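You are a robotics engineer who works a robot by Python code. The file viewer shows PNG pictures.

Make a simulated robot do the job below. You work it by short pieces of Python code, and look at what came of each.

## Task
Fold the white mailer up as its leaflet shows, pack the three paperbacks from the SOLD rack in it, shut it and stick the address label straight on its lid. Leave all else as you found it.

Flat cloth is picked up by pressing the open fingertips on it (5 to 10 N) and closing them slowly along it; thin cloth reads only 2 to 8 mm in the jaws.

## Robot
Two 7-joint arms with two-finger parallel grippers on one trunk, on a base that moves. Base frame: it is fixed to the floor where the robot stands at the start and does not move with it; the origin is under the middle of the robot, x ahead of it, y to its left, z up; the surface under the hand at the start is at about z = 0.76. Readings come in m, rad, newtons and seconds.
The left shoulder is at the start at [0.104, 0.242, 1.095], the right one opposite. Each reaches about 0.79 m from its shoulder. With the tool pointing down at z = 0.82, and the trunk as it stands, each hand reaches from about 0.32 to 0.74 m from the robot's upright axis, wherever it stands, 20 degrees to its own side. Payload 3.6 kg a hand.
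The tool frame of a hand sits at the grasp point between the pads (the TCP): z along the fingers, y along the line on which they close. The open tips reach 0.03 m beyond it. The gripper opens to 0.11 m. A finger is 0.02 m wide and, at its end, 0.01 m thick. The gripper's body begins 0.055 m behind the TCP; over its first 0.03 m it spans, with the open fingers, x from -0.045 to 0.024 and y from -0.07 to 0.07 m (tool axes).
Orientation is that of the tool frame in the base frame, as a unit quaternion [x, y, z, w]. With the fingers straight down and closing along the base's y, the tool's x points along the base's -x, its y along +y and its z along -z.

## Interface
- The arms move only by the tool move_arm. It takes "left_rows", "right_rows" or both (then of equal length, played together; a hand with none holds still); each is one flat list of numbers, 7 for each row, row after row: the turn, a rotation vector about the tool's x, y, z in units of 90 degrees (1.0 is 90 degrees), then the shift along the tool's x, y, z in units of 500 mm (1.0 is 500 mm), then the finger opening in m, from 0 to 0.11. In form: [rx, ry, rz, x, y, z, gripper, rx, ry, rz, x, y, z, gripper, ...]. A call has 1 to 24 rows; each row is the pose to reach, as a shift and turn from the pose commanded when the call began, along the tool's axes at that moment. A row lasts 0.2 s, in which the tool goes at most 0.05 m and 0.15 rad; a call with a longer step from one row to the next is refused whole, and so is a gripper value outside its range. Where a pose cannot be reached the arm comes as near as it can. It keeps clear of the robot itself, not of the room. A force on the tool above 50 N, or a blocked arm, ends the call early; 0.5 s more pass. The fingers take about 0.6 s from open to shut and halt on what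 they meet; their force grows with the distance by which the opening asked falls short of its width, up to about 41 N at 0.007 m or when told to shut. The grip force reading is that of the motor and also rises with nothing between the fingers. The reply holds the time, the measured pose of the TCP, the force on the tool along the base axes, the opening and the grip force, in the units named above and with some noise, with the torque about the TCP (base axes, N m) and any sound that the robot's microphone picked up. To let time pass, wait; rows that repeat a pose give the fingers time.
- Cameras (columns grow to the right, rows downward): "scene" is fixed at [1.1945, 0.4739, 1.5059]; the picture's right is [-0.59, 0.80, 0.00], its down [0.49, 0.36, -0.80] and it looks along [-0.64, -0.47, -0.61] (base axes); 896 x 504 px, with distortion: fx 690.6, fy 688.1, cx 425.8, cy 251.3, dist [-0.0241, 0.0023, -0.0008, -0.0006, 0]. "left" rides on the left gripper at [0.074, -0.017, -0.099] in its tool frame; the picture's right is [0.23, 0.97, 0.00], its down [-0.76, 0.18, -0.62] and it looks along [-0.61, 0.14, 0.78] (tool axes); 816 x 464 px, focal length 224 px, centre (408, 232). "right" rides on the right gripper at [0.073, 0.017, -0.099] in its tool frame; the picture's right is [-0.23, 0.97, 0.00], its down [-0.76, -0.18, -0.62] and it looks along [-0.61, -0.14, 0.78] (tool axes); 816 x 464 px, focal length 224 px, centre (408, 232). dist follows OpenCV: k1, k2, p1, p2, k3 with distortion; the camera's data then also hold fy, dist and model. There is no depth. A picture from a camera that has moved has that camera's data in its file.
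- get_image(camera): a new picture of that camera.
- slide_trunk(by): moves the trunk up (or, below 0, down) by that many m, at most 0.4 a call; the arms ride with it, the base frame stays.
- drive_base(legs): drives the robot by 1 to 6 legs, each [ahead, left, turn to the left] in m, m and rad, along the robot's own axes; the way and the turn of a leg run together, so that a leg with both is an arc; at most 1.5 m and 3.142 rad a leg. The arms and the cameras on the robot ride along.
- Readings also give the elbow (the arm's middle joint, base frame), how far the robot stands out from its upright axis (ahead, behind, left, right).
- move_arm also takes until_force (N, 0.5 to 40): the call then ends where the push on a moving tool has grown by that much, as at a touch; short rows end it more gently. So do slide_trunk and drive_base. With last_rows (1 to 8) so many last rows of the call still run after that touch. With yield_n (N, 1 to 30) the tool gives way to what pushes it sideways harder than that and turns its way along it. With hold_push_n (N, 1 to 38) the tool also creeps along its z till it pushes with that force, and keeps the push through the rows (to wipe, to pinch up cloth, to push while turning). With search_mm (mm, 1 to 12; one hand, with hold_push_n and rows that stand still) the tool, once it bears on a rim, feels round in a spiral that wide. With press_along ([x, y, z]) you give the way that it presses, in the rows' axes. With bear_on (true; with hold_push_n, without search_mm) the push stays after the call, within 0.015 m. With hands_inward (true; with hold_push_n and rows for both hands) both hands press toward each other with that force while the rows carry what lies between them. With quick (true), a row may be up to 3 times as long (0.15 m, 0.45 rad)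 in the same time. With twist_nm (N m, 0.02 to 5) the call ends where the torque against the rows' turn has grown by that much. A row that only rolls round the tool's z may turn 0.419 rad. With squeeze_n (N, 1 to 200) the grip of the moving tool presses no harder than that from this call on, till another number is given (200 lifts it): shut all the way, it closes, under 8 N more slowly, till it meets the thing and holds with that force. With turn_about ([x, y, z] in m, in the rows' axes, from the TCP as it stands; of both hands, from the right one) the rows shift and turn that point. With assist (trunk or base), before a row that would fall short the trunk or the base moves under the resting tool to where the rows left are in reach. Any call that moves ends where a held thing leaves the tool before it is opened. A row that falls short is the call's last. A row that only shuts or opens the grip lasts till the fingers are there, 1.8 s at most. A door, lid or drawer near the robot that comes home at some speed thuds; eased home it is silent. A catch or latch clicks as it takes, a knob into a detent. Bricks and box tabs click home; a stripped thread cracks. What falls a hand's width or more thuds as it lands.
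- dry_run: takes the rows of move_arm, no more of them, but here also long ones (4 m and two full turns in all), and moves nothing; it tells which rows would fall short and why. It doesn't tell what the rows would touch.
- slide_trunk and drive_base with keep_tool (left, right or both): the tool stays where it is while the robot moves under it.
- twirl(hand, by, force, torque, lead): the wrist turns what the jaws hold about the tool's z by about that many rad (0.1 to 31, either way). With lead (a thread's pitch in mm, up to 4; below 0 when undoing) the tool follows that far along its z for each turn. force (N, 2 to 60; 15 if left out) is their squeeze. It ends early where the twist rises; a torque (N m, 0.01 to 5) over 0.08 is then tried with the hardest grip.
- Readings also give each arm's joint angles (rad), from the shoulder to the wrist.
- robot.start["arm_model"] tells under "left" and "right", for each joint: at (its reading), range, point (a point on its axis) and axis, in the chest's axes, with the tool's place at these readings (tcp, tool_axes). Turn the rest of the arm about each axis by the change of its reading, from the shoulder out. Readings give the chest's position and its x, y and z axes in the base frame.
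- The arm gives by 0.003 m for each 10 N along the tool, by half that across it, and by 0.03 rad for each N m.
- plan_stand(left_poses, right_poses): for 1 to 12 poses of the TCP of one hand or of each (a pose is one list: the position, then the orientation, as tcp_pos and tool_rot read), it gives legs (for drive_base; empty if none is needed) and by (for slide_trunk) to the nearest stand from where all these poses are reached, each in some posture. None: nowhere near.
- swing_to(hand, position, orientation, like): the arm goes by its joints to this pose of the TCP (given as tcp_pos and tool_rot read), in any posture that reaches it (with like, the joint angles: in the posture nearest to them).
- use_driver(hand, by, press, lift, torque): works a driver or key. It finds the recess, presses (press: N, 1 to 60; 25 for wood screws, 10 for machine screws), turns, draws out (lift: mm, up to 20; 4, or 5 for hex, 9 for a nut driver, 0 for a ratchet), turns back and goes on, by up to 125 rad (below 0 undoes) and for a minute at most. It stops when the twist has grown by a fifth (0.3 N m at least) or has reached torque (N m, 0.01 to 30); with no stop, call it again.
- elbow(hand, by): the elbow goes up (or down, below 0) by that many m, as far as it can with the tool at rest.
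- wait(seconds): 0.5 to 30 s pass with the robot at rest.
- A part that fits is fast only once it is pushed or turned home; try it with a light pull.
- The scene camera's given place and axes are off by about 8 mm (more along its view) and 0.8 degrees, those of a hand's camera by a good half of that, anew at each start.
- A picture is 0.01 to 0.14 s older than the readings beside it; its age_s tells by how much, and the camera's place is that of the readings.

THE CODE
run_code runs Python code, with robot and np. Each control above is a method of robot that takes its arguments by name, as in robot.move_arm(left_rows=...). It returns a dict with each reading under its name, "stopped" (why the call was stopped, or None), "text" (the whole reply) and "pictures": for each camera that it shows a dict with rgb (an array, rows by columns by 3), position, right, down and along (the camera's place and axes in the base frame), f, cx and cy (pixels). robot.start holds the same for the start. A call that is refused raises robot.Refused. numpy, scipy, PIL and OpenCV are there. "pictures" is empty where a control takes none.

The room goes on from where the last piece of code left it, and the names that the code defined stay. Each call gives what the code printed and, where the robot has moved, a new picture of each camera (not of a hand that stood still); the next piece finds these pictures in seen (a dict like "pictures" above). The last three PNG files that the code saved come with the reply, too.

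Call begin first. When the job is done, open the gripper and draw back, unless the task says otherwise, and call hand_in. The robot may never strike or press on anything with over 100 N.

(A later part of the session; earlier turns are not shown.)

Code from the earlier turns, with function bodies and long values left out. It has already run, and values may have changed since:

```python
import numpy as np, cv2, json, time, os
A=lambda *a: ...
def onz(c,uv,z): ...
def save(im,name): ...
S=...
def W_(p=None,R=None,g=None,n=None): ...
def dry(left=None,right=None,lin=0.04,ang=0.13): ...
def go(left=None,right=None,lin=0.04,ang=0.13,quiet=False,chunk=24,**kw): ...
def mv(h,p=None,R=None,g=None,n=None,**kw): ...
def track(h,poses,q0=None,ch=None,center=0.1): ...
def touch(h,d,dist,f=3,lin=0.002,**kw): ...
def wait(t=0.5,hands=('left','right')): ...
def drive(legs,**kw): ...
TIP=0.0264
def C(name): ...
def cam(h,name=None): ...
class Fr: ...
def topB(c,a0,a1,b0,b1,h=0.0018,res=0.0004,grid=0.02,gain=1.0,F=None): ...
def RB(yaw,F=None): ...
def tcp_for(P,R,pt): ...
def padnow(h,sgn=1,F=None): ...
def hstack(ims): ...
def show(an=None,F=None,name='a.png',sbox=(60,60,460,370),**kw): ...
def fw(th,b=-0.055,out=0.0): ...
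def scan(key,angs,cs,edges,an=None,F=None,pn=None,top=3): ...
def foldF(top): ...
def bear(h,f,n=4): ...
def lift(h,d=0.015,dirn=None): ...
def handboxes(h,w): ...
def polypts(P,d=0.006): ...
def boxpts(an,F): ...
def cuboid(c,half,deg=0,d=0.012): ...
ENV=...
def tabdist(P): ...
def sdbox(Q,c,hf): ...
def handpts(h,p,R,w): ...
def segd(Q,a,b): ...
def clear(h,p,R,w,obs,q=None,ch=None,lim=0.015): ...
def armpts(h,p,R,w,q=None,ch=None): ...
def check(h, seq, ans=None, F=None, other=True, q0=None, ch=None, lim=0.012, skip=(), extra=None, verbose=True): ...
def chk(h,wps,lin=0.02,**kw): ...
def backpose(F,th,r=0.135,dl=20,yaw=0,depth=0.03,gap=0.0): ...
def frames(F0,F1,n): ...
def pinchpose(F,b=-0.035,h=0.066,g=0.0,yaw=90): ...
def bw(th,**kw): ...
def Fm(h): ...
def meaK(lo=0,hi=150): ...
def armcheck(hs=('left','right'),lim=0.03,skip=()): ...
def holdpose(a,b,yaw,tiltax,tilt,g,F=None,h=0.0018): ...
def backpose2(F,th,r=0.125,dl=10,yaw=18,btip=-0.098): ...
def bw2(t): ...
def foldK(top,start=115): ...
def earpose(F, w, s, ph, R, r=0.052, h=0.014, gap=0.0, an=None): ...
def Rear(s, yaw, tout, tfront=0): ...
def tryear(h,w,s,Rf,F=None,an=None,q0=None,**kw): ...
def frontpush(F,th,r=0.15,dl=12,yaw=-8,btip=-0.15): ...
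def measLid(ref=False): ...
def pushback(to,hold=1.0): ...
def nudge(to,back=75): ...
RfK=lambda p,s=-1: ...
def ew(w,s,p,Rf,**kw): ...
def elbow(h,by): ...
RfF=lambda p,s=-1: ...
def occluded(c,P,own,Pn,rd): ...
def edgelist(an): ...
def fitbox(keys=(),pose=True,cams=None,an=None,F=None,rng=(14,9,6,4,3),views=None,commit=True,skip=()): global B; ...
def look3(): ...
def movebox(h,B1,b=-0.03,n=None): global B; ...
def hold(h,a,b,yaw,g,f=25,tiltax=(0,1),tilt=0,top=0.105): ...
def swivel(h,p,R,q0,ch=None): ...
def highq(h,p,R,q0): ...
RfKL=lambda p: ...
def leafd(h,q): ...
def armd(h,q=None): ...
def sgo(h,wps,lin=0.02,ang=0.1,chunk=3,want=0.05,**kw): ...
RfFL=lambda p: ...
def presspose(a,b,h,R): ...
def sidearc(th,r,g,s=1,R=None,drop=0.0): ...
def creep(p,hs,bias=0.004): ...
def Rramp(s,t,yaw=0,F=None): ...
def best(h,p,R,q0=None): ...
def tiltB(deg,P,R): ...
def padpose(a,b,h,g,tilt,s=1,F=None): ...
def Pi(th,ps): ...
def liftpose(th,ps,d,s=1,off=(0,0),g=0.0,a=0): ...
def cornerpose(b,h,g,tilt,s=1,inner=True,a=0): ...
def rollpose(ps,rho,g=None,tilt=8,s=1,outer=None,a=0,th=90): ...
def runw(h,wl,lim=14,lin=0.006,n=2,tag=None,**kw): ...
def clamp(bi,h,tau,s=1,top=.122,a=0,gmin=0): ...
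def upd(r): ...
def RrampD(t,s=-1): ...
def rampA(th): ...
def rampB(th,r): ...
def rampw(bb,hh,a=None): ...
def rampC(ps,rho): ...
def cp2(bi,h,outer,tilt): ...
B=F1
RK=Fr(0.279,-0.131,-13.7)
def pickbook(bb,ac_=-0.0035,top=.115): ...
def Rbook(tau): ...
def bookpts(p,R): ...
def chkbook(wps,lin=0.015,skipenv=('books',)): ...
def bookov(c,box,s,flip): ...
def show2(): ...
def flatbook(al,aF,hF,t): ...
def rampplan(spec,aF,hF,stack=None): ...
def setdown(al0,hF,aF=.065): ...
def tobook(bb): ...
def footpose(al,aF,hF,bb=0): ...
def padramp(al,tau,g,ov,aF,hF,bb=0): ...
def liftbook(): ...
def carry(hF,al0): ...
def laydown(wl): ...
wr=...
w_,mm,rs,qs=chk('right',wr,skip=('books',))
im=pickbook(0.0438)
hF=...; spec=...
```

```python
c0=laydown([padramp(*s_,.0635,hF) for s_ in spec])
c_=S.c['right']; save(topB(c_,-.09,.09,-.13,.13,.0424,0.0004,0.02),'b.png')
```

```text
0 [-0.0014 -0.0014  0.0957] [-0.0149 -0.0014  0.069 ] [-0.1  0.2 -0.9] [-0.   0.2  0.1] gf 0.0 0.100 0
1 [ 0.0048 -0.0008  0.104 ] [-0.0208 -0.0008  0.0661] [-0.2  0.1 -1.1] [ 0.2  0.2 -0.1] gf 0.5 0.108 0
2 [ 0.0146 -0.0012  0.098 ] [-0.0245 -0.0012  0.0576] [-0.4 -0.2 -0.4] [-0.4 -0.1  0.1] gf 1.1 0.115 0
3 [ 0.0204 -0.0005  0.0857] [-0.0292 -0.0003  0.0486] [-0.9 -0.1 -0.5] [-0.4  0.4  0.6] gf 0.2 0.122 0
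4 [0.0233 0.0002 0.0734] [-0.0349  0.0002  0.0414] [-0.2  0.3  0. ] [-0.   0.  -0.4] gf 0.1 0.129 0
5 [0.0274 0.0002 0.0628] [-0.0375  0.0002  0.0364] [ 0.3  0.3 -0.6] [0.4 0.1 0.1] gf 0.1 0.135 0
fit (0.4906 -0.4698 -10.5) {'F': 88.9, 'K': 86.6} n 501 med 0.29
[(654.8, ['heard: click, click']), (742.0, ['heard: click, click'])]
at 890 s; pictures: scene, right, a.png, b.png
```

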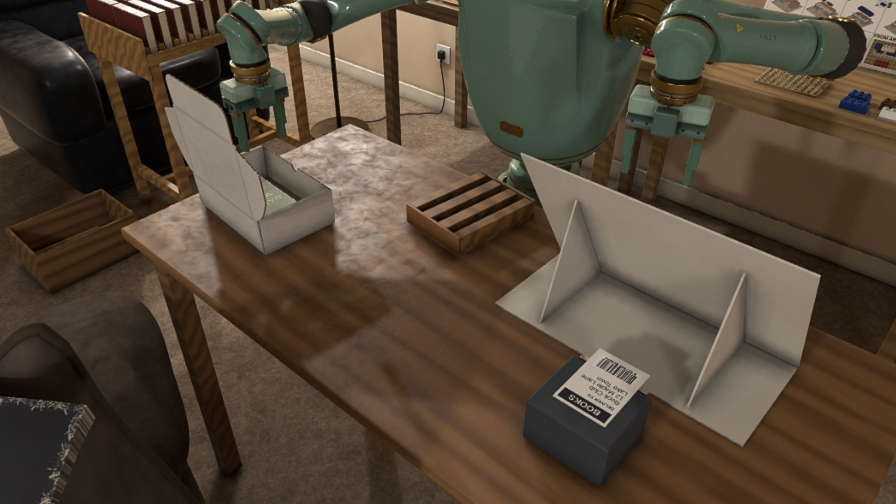

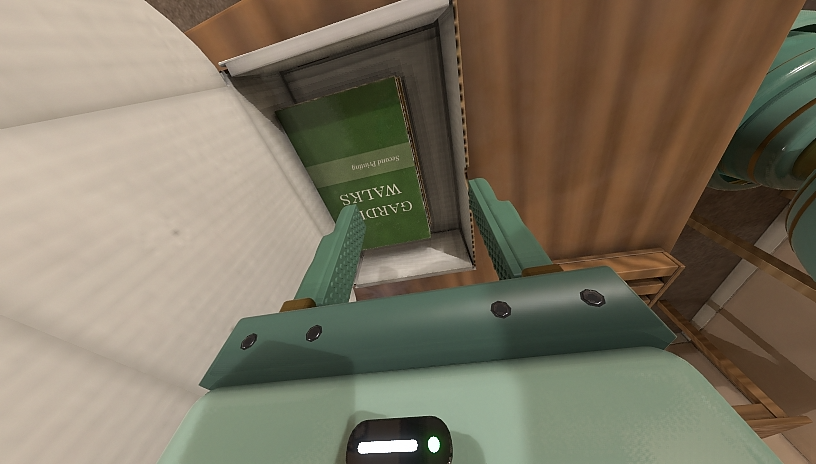

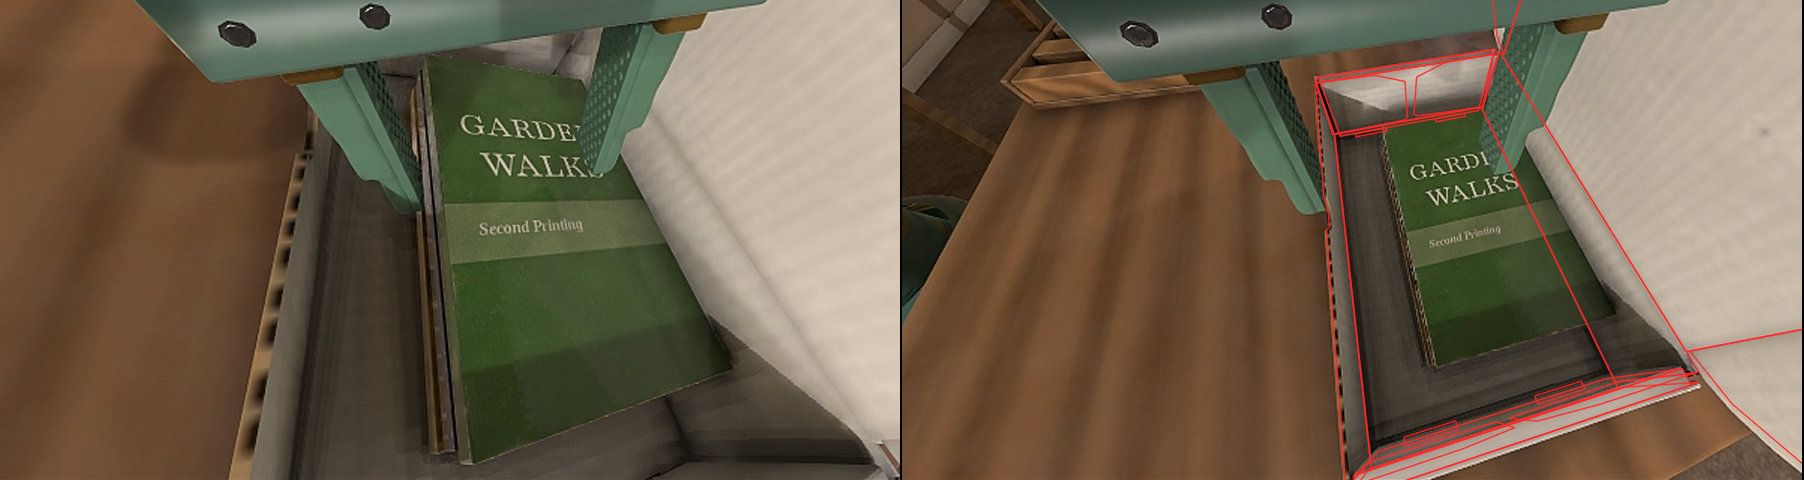

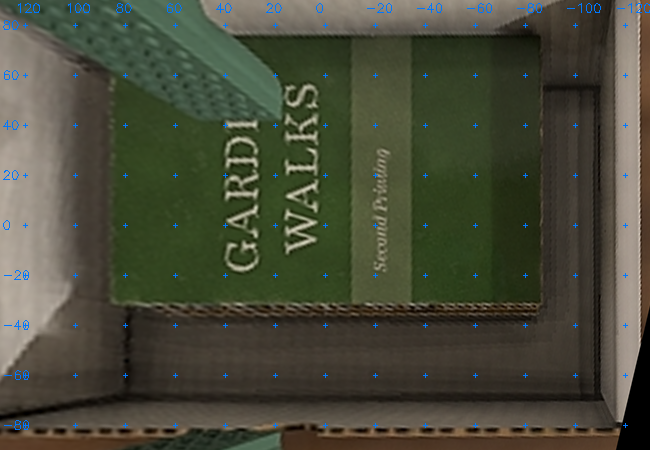

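```python
S.stack=cuboid(A(.021,-.001,.022),A(.055,.086,.0205),0,0.008)
def stackpts(F=None): F=F or B; return F.o+S.stack@F.R.T
ENV['books']=stackpts()
B1=Fr(0.385,-0.460,-8.0)
wr=[W_(B.p(-.077,-.03,.125),RB(90),0.03),W_(B.p(-.077,-.03,.068))]
w_,mm,rs,qs=chk('right',wr); assert w_<.003 and all(v[0]>.004 for v in rs.values())
fr=frames(B,B1,10); seq=[(f.p(-.0765,-.03,.0688),RB(90,f),0.002) for f in fr]
print(track('right',seq,qs[-1])[:2])
go(right=wr,lin=0.02,quiet=True)
go(right=[W_(B.p(-.0765,-.03,.068),None,0.0),W_(n=6)],squeeze_n=25)
assert S.r['right_grip_width']<0.004
go(right=[W_(p,R,0.0) for p,R,g in seq]+[W_(n=2)],lin=0.008)
B=B1; ENV['books']=stackpts()
mv('right',g=0.03,n=3,squeeze_n=200,quiet=True); mv('right',S.cmd['right'][0]+A(0,0,.08),lin=0.02,quiet=True)
S.c={k:cam(k) for k in ('scene','right')}; S.crd=S.r; fitbox(('F','K','lid','dR','dL')); S.c['left']=cam('left'); show(sbox=(130,20,530,330))
```

```text
right ik 0.000 margin 0.62 | 
(np.float64(5.119872877182938e-10), np.float64(0.5447119951072776))
R p [ 0.4086 -0.4851  0.8332] z [-0. -0. -1.] y [-0.98  0.19  0.  ] F [-1.9, -0.3, -0.2] w 0.0028 gf 22.7
R p [ 0.306  -0.4784  0.8338] z [ 0. -0. -1.] y [-0.99  0.15 -0.  ] F [1.3, -0.5, 0.0] w 0.0028 gf 21.9
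fit (0.3847 -0.4620 -8.2) {'F': 88.9, 'K': 85.4, 'lid': 1.1, 'dR': 4.0, 'dL': -0.3} n 499 med 0.31
at 901 s; pictures: scene, right, a.png
```

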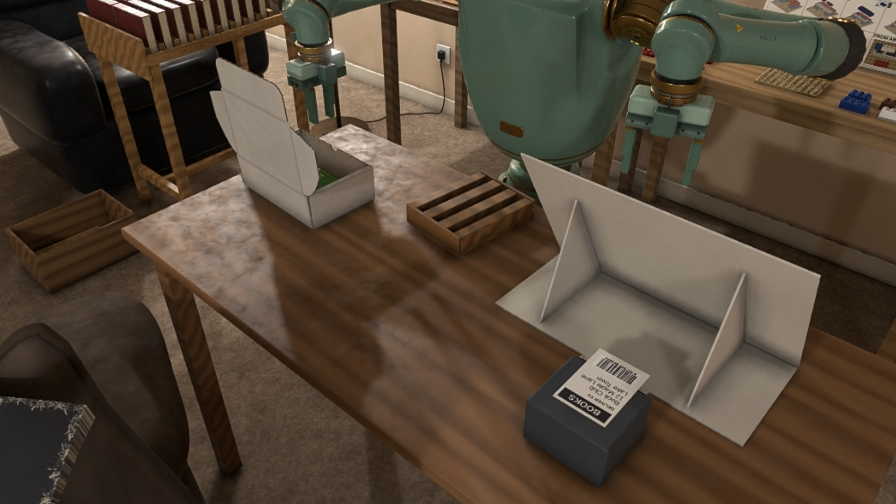

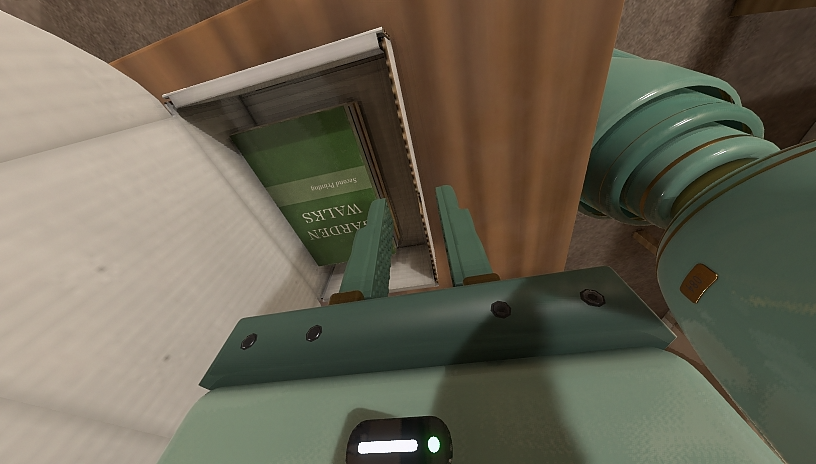

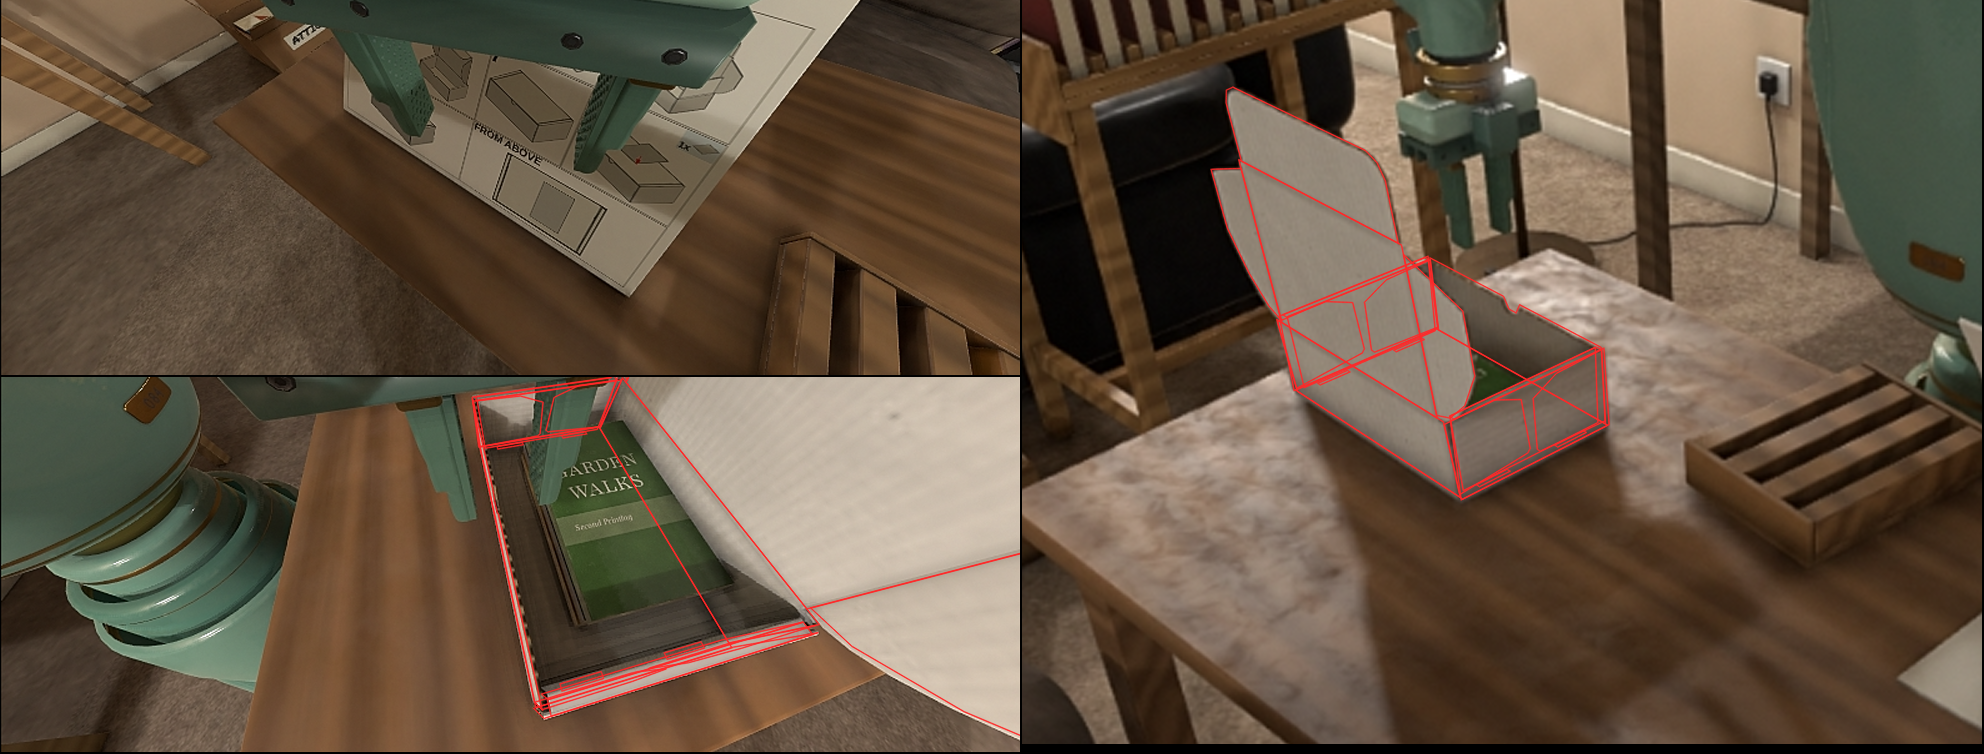

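```python
mv('right',A(.27,-.48,.95),RB(20),lin=0.03,quiet=True)
drive([[0.0,-0.205,0.0]])
cR=cam('right','side1'); save(cR['rgb'],'a.png')
```

```text
L p [ 0.2585 -0.0015  1.0004] z [-0.   -0.01 -1.  ] y [-0.2   0.98 -0.01] F [0.2, -0.1, -0.3] w 0.0802 gf 0.0
R p [ 0.2578 -0.6835  0.9494] z [-0. -0. -1.] y [-0.21  0.98 -0.  ] F [0.5, 0.6, -0.2] w 0.0302 gf 0.0
left [2.62, 1.531, -2.157, 2.11, 2.505, -2.199, 1.639] elbow [0.0176, 0.1475, 1.1283]
right [1.604, 1.047, -1.262, 2.154, 2.337, -2.176, 1.576] elbow [0.0844, -0.9078, 1.0885]
base [-0.154, -0.3907, -0.07] chest [-0.0773, -0.3992, 1.1186] travel [-0.232, 0.531] out [0.488, 0.302, 0.618, 0.567]
at 906 s; pictures: scene, right, left, a.png
```

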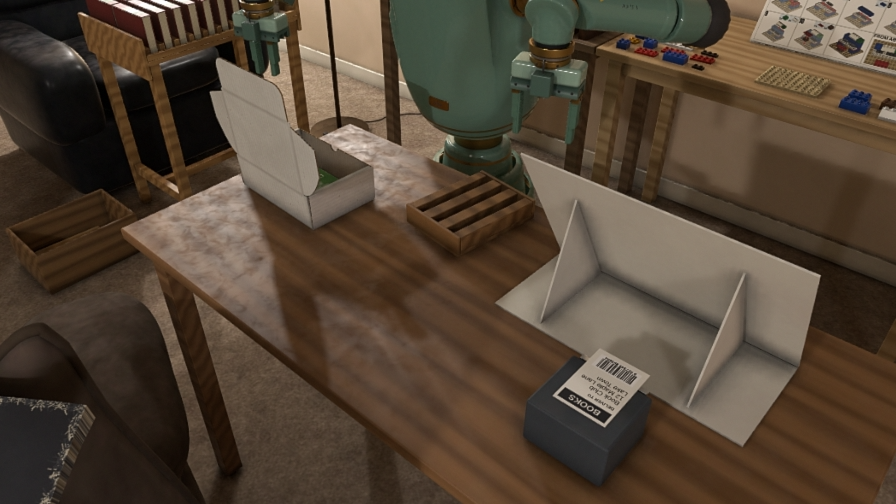

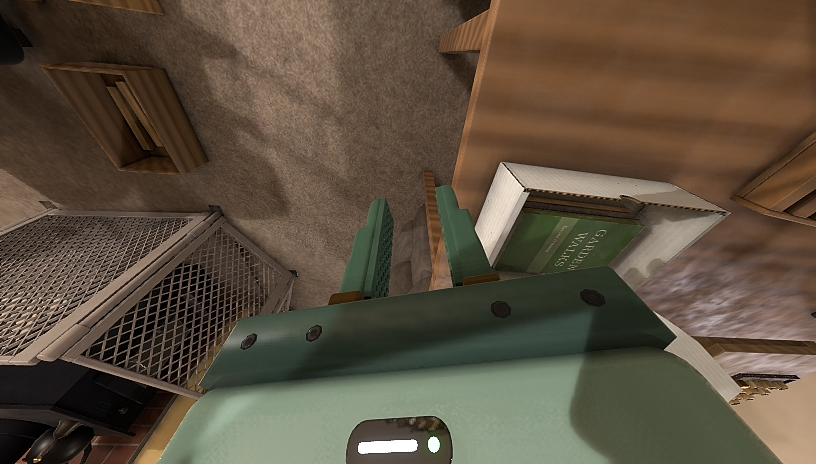

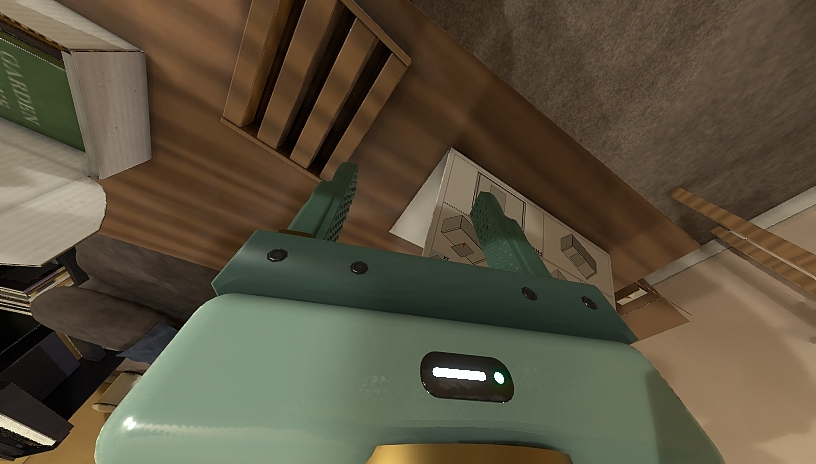

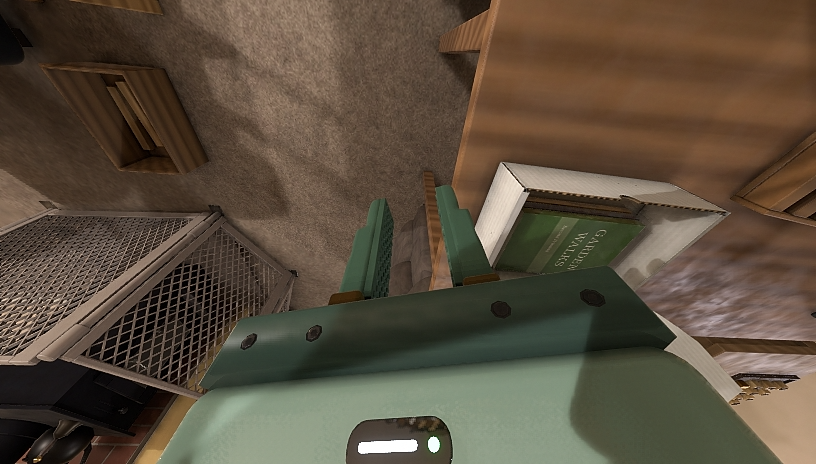

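```python
print('guard',onz(cR,(215,209),0).round(2),onz(cR,(293,274),0).round(2))
drive([[0.06,0.0,0.0]])
def dustpose(d,g,s,aL=.080,r=.046,hc=.160,tilt=60,D=None):
    R=RrampD(tilt,s); t=np.radians(d); fy=np.sign(-(R[:,1]@B.v(1,0)))
    if D is not None: r=D/np.sin(t)
    P=B.p(aL-r*np.sin(t)+.001*np.cos(t),s*(.109+r*np.cos(t)+.001*np.sin(t)),hc)
    return W_(tcp_for(P,R,A(-.01,fy*(g/2+(.0095 if d<=90 else 0)),TIP)),R,g)
def dustplan(s,dmax=128):
    w0=dustpose(0,.05,s,aL=.103); wa=dict(w0,p=w0['p']+B.v(0,s*.045)+A(0,0,.02))
    ph1=[dustpose(d,.05,s) for d in (0,15,30,45,60,75,88)]
    ph2=[dustpose(100,.046,s,aL=.086,D=.039),dustpose(112,.042,s,aL=.088,D=.038),dustpose(122,.042,s,aL=.089,D=.039),dustpose(dmax,.042,s,aL=.089,D=.039)]
    return [wa,w0],ph1,ph2
def holdbooks(h,b,f=30):
    yaw=-90 if h=='left' else 90
    ps=holdpose(.009,b,yaw,(0,1),0,.05,h=.0424)
    wl=[W_(ps[0]+A(0,0,.07)-B.v(.012,0),ps[1],.05),W_(ps[0]+A(0,0,.02)),W_(ps[0]+A(0,0,.008))]
    w,mm,rs,qs=chk(h,wl,skip=('books',)); assert w<.003 and all(v[0]>0.002 for v in rs.values())
    go(**{h:wl},lin=0.015,quiet=True); touch(h,(0,0,-1),0.02,f=4,quiet=True); print('touch h',padnow(h,1)); bear(h,f)
wl=[W_(A(.30,-.2,1.0),RB(-30),.05),W_(B.p(-.02,.05,.17),RB(-90),.05)]
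w_,mm,rs,qs=chk('left',wl); dry(left=wl)
ap,p1,p2=dustplan(-1)
wr=[W_(B.p(-.02,-.29,.21),RB(70),.05)]+ap
w_,mm,rs,qs=chk('right',wr); chk('right',wr+p1+p2,skip=('dR',)); dry(right=wr+p1+p2)
```

```text
guard [ 0.83 -1.77  0.  ] [ 1.37 -1.52  0.  ]
L p [ 0.3185 -0.0052  1.0012] z [-0.   -0.01 -1.  ] y [-0.2   0.98 -0.01] F [0.8, -0.7, 0.1] w 0.0802 gf 0.0
R p [ 0.3183 -0.6881  0.9493] z [-0. -0. -1.] y [-0.21  0.98 -0.  ] F [-0.8, -0.4, -0.6] w 0.0302 gf 0.0
left [2.62, 1.531, -2.157, 2.108, 2.505, -2.199, 1.639] elbow [0.0754, 0.1424, 1.1285]
right [1.604, 1.047, -1.262, 2.154, 2.337, -2.176, 1.576] elbow [0.1451, -0.9151, 1.0905]
base [-0.0903, -0.3995, -0.07] chest [-0.0183, -0.4038, 1.1187] travel [-0.232, 0.531] out [0.487, 0.322, 0.618, 0.567]
left ik 0.000 margin 0.19 | 
dry: every row is in reach
right ik 0.000 margin 0.29 | 
right ik 0.000 margin 0.29 | fin-/lid 3@30, tip-/lid 4@29
dry: every row is in reach
at 907 s; pictures: scene, right, left
```

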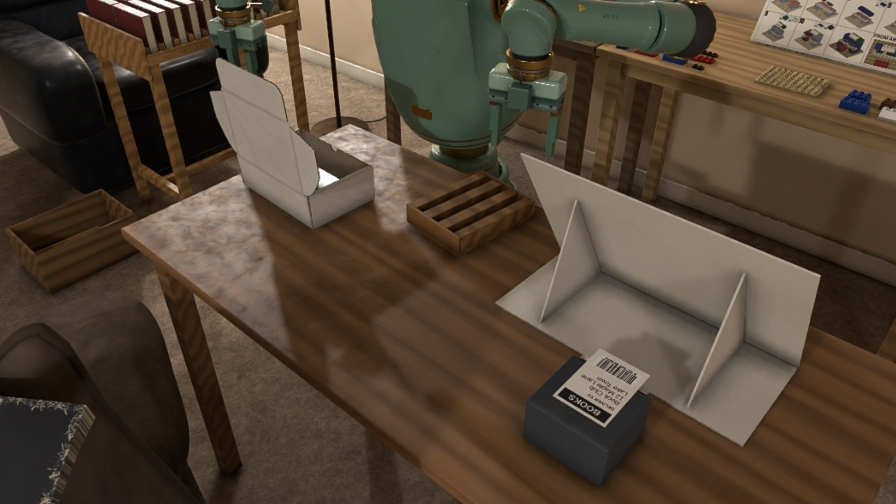

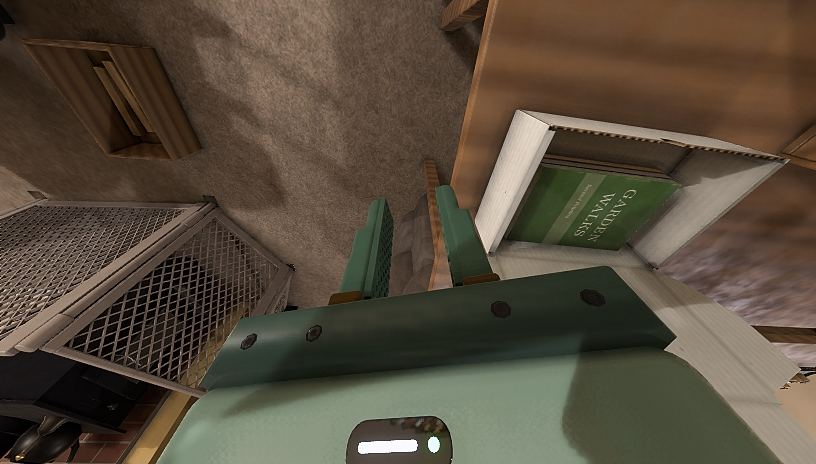

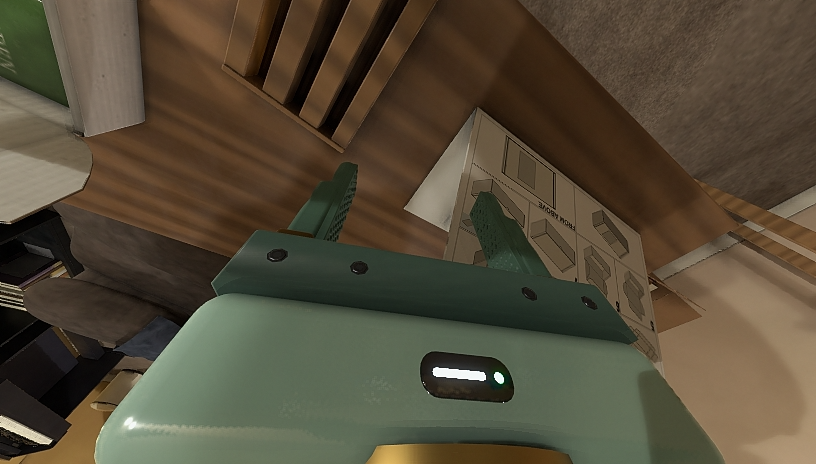

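```python
sgo('left',wl,lin=0.03,chunk=5,squeeze_n=200)
look3(); fitbox(('F','K','lid','dR','dL')); ENV['books']=stackpts()
holdbooks('left',0.015)
ap,p1,p2=dustplan(-1)
wr=[W_(B.p(-.02,-.29,.21),RB(70),.05)]+ap
w_,mm,rs,qs=chk('right',wr); assert not rs or all(v[0]>.006 for v in rs.values())
sgo('right',wr,lin=0.025,chunk=5)
look3(); show(sbox=(130,0,530,310)); armcheck()
```

```text
arm clearance 182 193 161 167
L p [ 0.3721 -0.4094  0.9332] z [-0. -0. -1.] y [ 0.99 -0.14 -0.  ] F [0.0, 0.1, 1.0] w 0.0502 gf 0.1
fit (0.3842 -0.4616 -8.1) {'F': 88.7, 'K': 84.1, 'lid': 2.5, 'dR': 4.6, 'dL': 1.5} n 584 med 0.32
left ik 0.000 margin 0.55 | rail/lid 8@6
L p [ 0.3952 -0.4472  0.8353] z [-0.  0. -1.] y [ 0.99 -0.14 -0.  ] F [-0.9, 0.9, 1.5] w 0.0501 gf 0.1
    stopped in row 5 (left hand): the force on the tool changed by as much as was asked; the commanded pose now lies on the row's line, as far along as the tool got
touch h [0.0338 0.0159 0.0442]
L p [ 0.395  -0.4473  0.835 ] z [ 0. -0. -1.] y [ 0.99 -0.14  0.  ] F [0.5, 3.0, 30.5] w 0.0503 gf 0.0
right ik 0.000 margin 0.29 | 
arm clearance 310 309 290 254 233
R p [ 0.4928 -0.6631  0.9295] z [ 0.12  0.86 -0.5 ] y [-0.99  0.14 -0.  ] F [0.5, -1.0, -0.3] w 0.0502 gf 0.0
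  left [ 1.7   0.13 -1.75  1.48  1.99 -1.64  0.22] rail/lid 8, body/lid 13, fin-/books 27, fin+/books 28, fore/tuck 30, fore/lid 36
  right [ 1.09  0.62 -0.5   1.21  2.39 -1.83 -0.64] fin+/dR 12
at 925 s; pictures: scene, right, left, a.png
```

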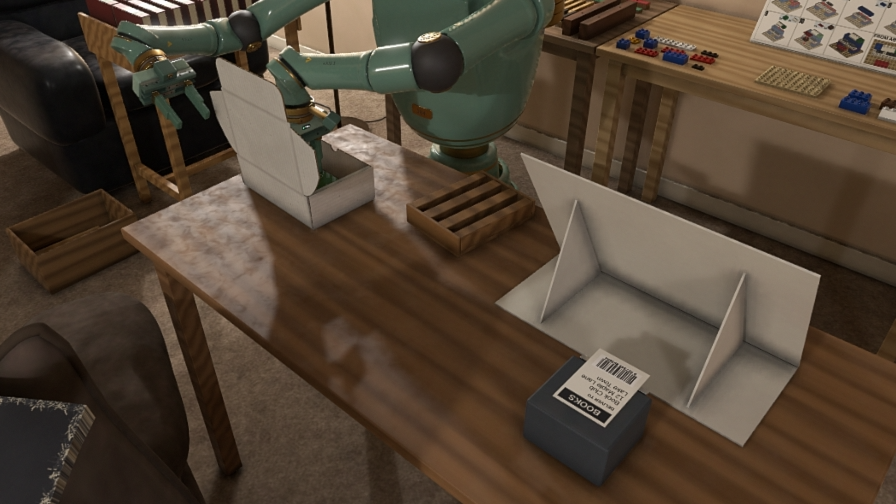

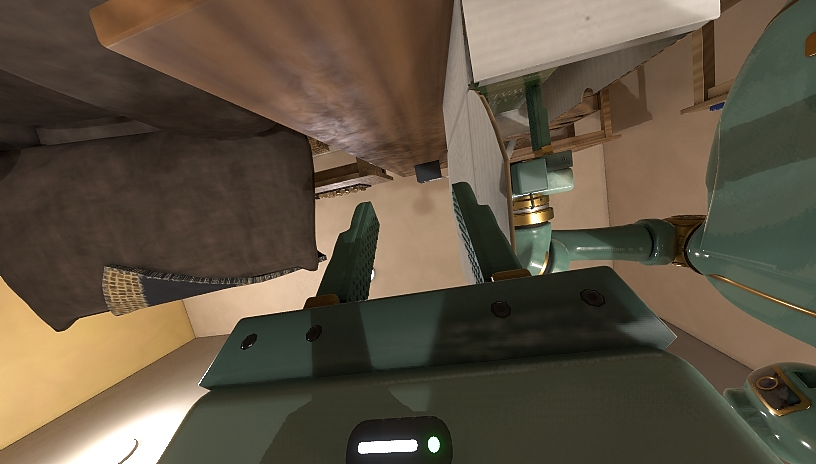

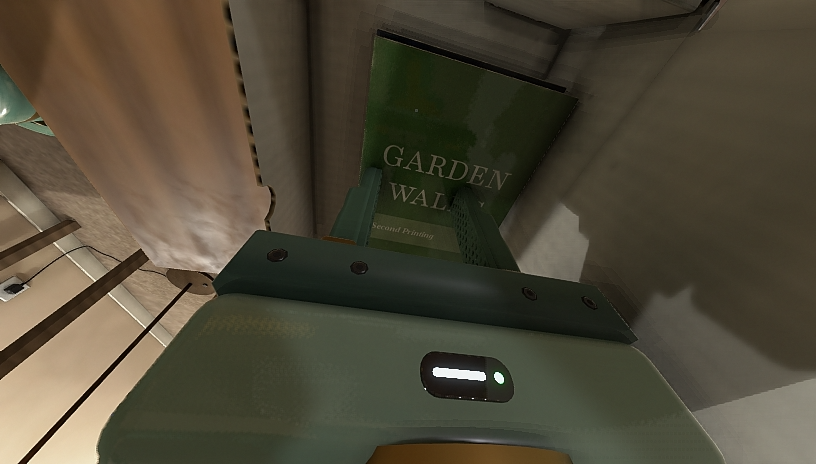

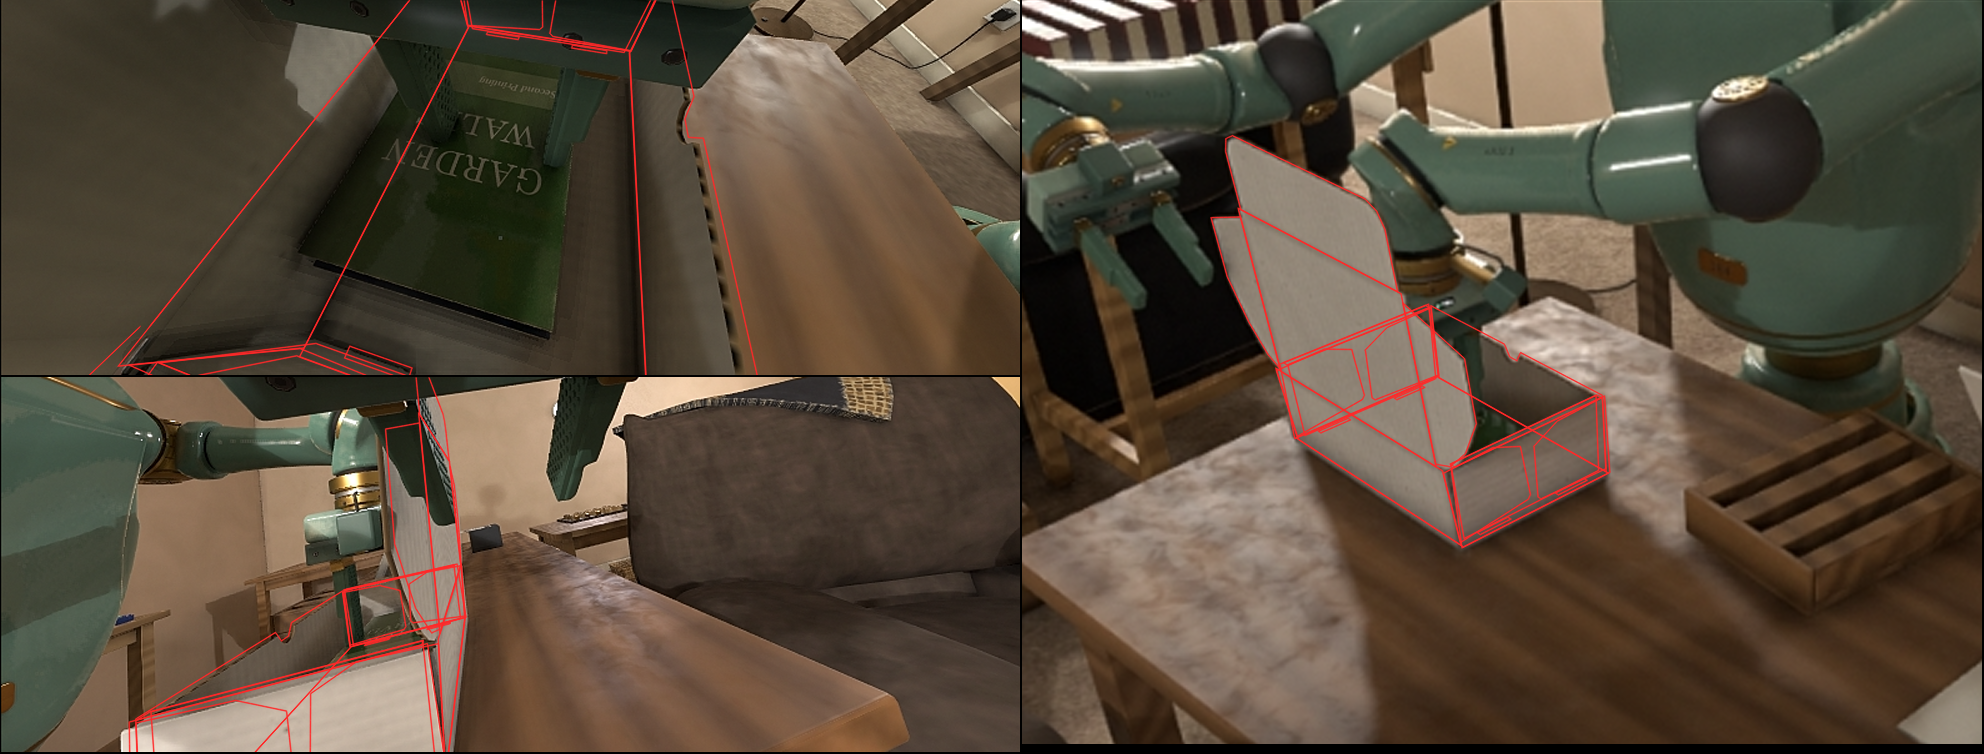

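```python
ok=runw('right',p1,lim=10,lin=0.005,tag=(0,15,30,45,60,75,88))
look3(); S.an.update(dR=88,K=88,lid=1); fitbox(('K','lid','dR')); show(sbox=(130,0,530,310)); armcheck()
```

```text
0 [ 0.1398 -0.161   0.1534] [ 0.0896 -0.161   0.1534] [ 0.5  0.6 -0.2] [-0.5  0.5 30. ] gf 0.0 0.235 0
15 [ 0.1283 -0.158   0.1517] [ 0.0779 -0.158   0.1517] [ 0.9 -0.7  0.1] [-0.7  0.7 30.6] gf 0.0 0.237 0
30 [ 0.1168 -0.1552  0.1517] [ 0.0665 -0.1552  0.1515] [ 1.2 -2.8 -0.6] [-1.6  2.2 30.4] gf 0.1 0.237 0
45 [ 0.1094 -0.1478  0.1527] [ 0.059  -0.148   0.1526] [ 1.3 -2.9 -1.7] [-1.2  1.  30.7] gf 0.1 0.237 0
60 [ 0.1001 -0.1395  0.1523] [ 0.0497 -0.1397  0.1522] [ 1.5 -1.8 -1.9] [-1.9  0.9 30.1] gf 0.0 0.234 0
75 [ 0.0954 -0.1289  0.1526] [ 0.0451 -0.1292  0.1524] [ 1.8 -2.  -2.1] [-1.6  0.9 30.8] gf 0.0 0.232 0
88 [ 0.0938 -0.1172  0.1538] [ 0.0434 -0.1173  0.1537] [ 0.9 -2.1 -0.1] [-1.7  1.1 30.9] gf 0.0 0.227 0
fit (0.3874 -0.4615 -8.3) {'K': 86.8, 'lid': 5.1, 'dR': 70.8} n 466 med 0.43
  left [ 1.7   0.13 -1.75  1.48  1.99 -1.64  0.22] rail/lid 2, body/lid 5, fore/tuck 14, fore/lid 24, fin-/books 27, fin+/books 27, wrist/tuck 28, wrist/lid 30
  right [ 0.89  0.7  -0.48  1.63  2.28 -1.62 -0.5 ] fin+/dR 8, fin-/lid 30, fin-/dR 30
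at 934 s; pictures: scene, right, a.png
```

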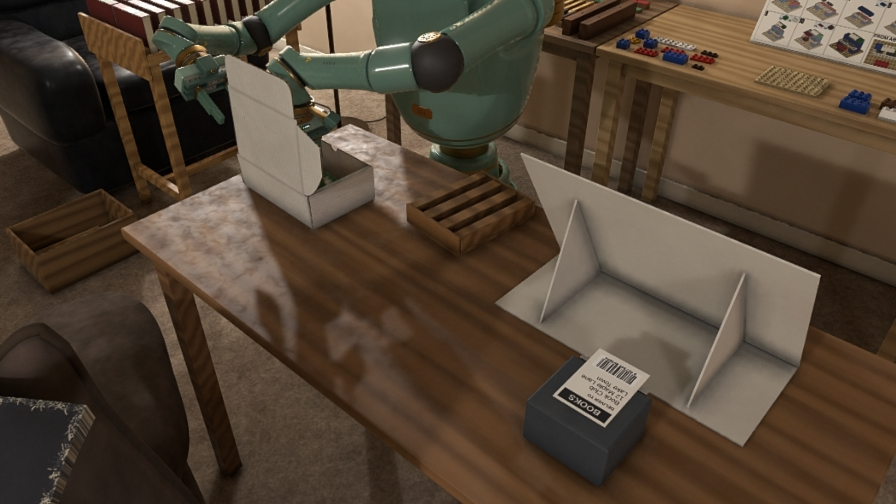

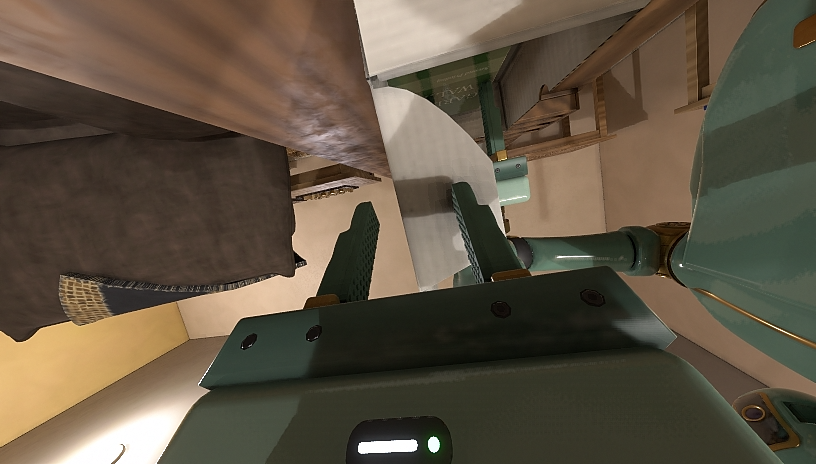

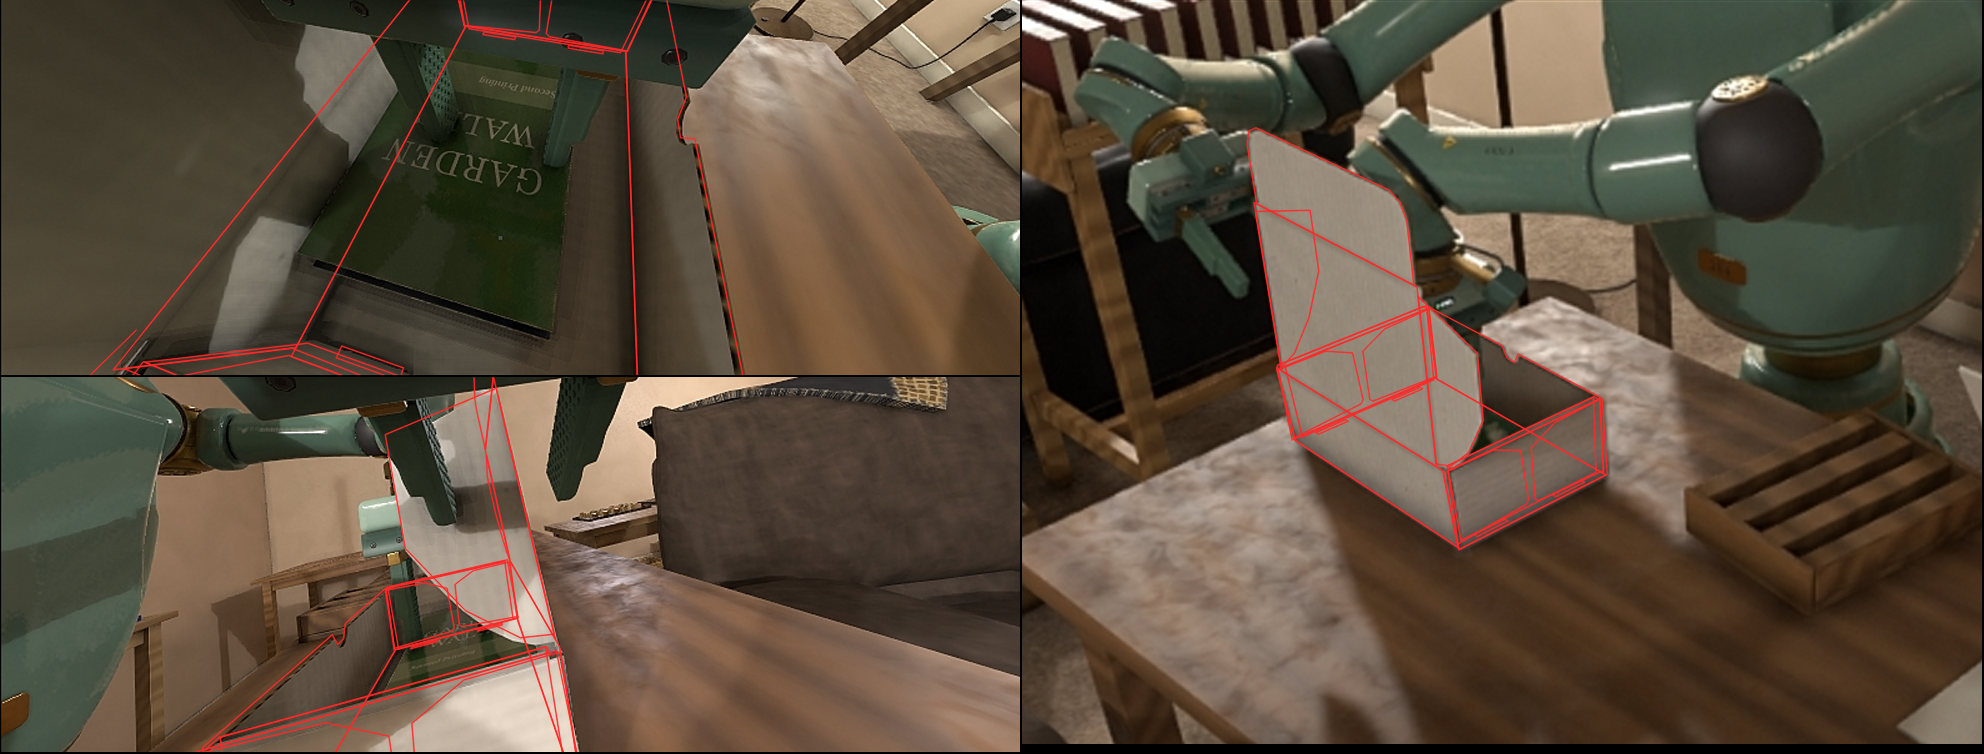

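```python
B=Fr(0.385,-0.4616,-8.15); ENV['books']=stackpts()
ap,p1,p2=dustplan(-1)
ok=runw('right',p2,lim=12,lin=0.004,tag=(100,112,122,128))
wait(1.0,()); look3(); a1,F1=fitbox(('K','lid','dR'),an=dict(S.an,dR=125,K=86,lid=1),pose=False,commit=False); show(an=a1,sbox=(130,0,530,310),name='b.png')
w_=p2[-1]; go(right=[W_(w_['p']+B.v(0,-.025),None,.05),W_(w_['p']+B.v(0,-.065),None,.05)],lin=0.006)
go(right=[W_(w_['p']+B.v(-.0,-.085)+A(0,0,.10),RrampD(25),.05)],lin=0.02,quiet=True)
look3(); S.an.update(dR=90,K=86,lid=1); scan('dR',np.arange(60,125,2),[S.c['right']],[('dR',i) for i in range(5)]); show(sbox=(130,0,530,310))
```

```text
100 [ 0.0912 -0.1095  0.1521] [ 0.0447 -0.1095  0.152 ] [ 0.2 -2.3  0.9] [-1.1  0.3 30. ] gf 0.0 0.221 0
112 [ 0.0901 -0.1006  0.1526] [ 0.048  -0.1004  0.1523] [-0.4 -2.1  0.3] [-1.   0.3 29.7] gf 0.2 0.217 0
122 [ 0.09   -0.0916  0.1533] [ 0.0478 -0.0915  0.153 ] [-0.1 -2.1 -0.3] [-1.1  0.7 30.5] gf 0.4 0.212 0
128 [ 0.0912 -0.0851  0.1536] [ 0.0488 -0.085   0.1534] [-0.8 -2.3  0.3] [-1.1  0.2 30.3] gf 1.1 0.209 0
fit (0.3850 -0.4616 -8.2) {'K': 85.7, 'lid': -0.8, 'dR': 123.3} n 417 med 0.45
R p [ 0.4289 -0.643   0.9292] z [ 0.12  0.86 -0.5 ] y [-0.99  0.14 -0.  ] F [-0.4, 0.1, 0.6] w 0.0493 gf 0.1
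   dR cam 0 [(92.0, 265), (64.0, 137), (124.0, 71)]
at 945 s; pictures: scene, right, b.png, a.png
```

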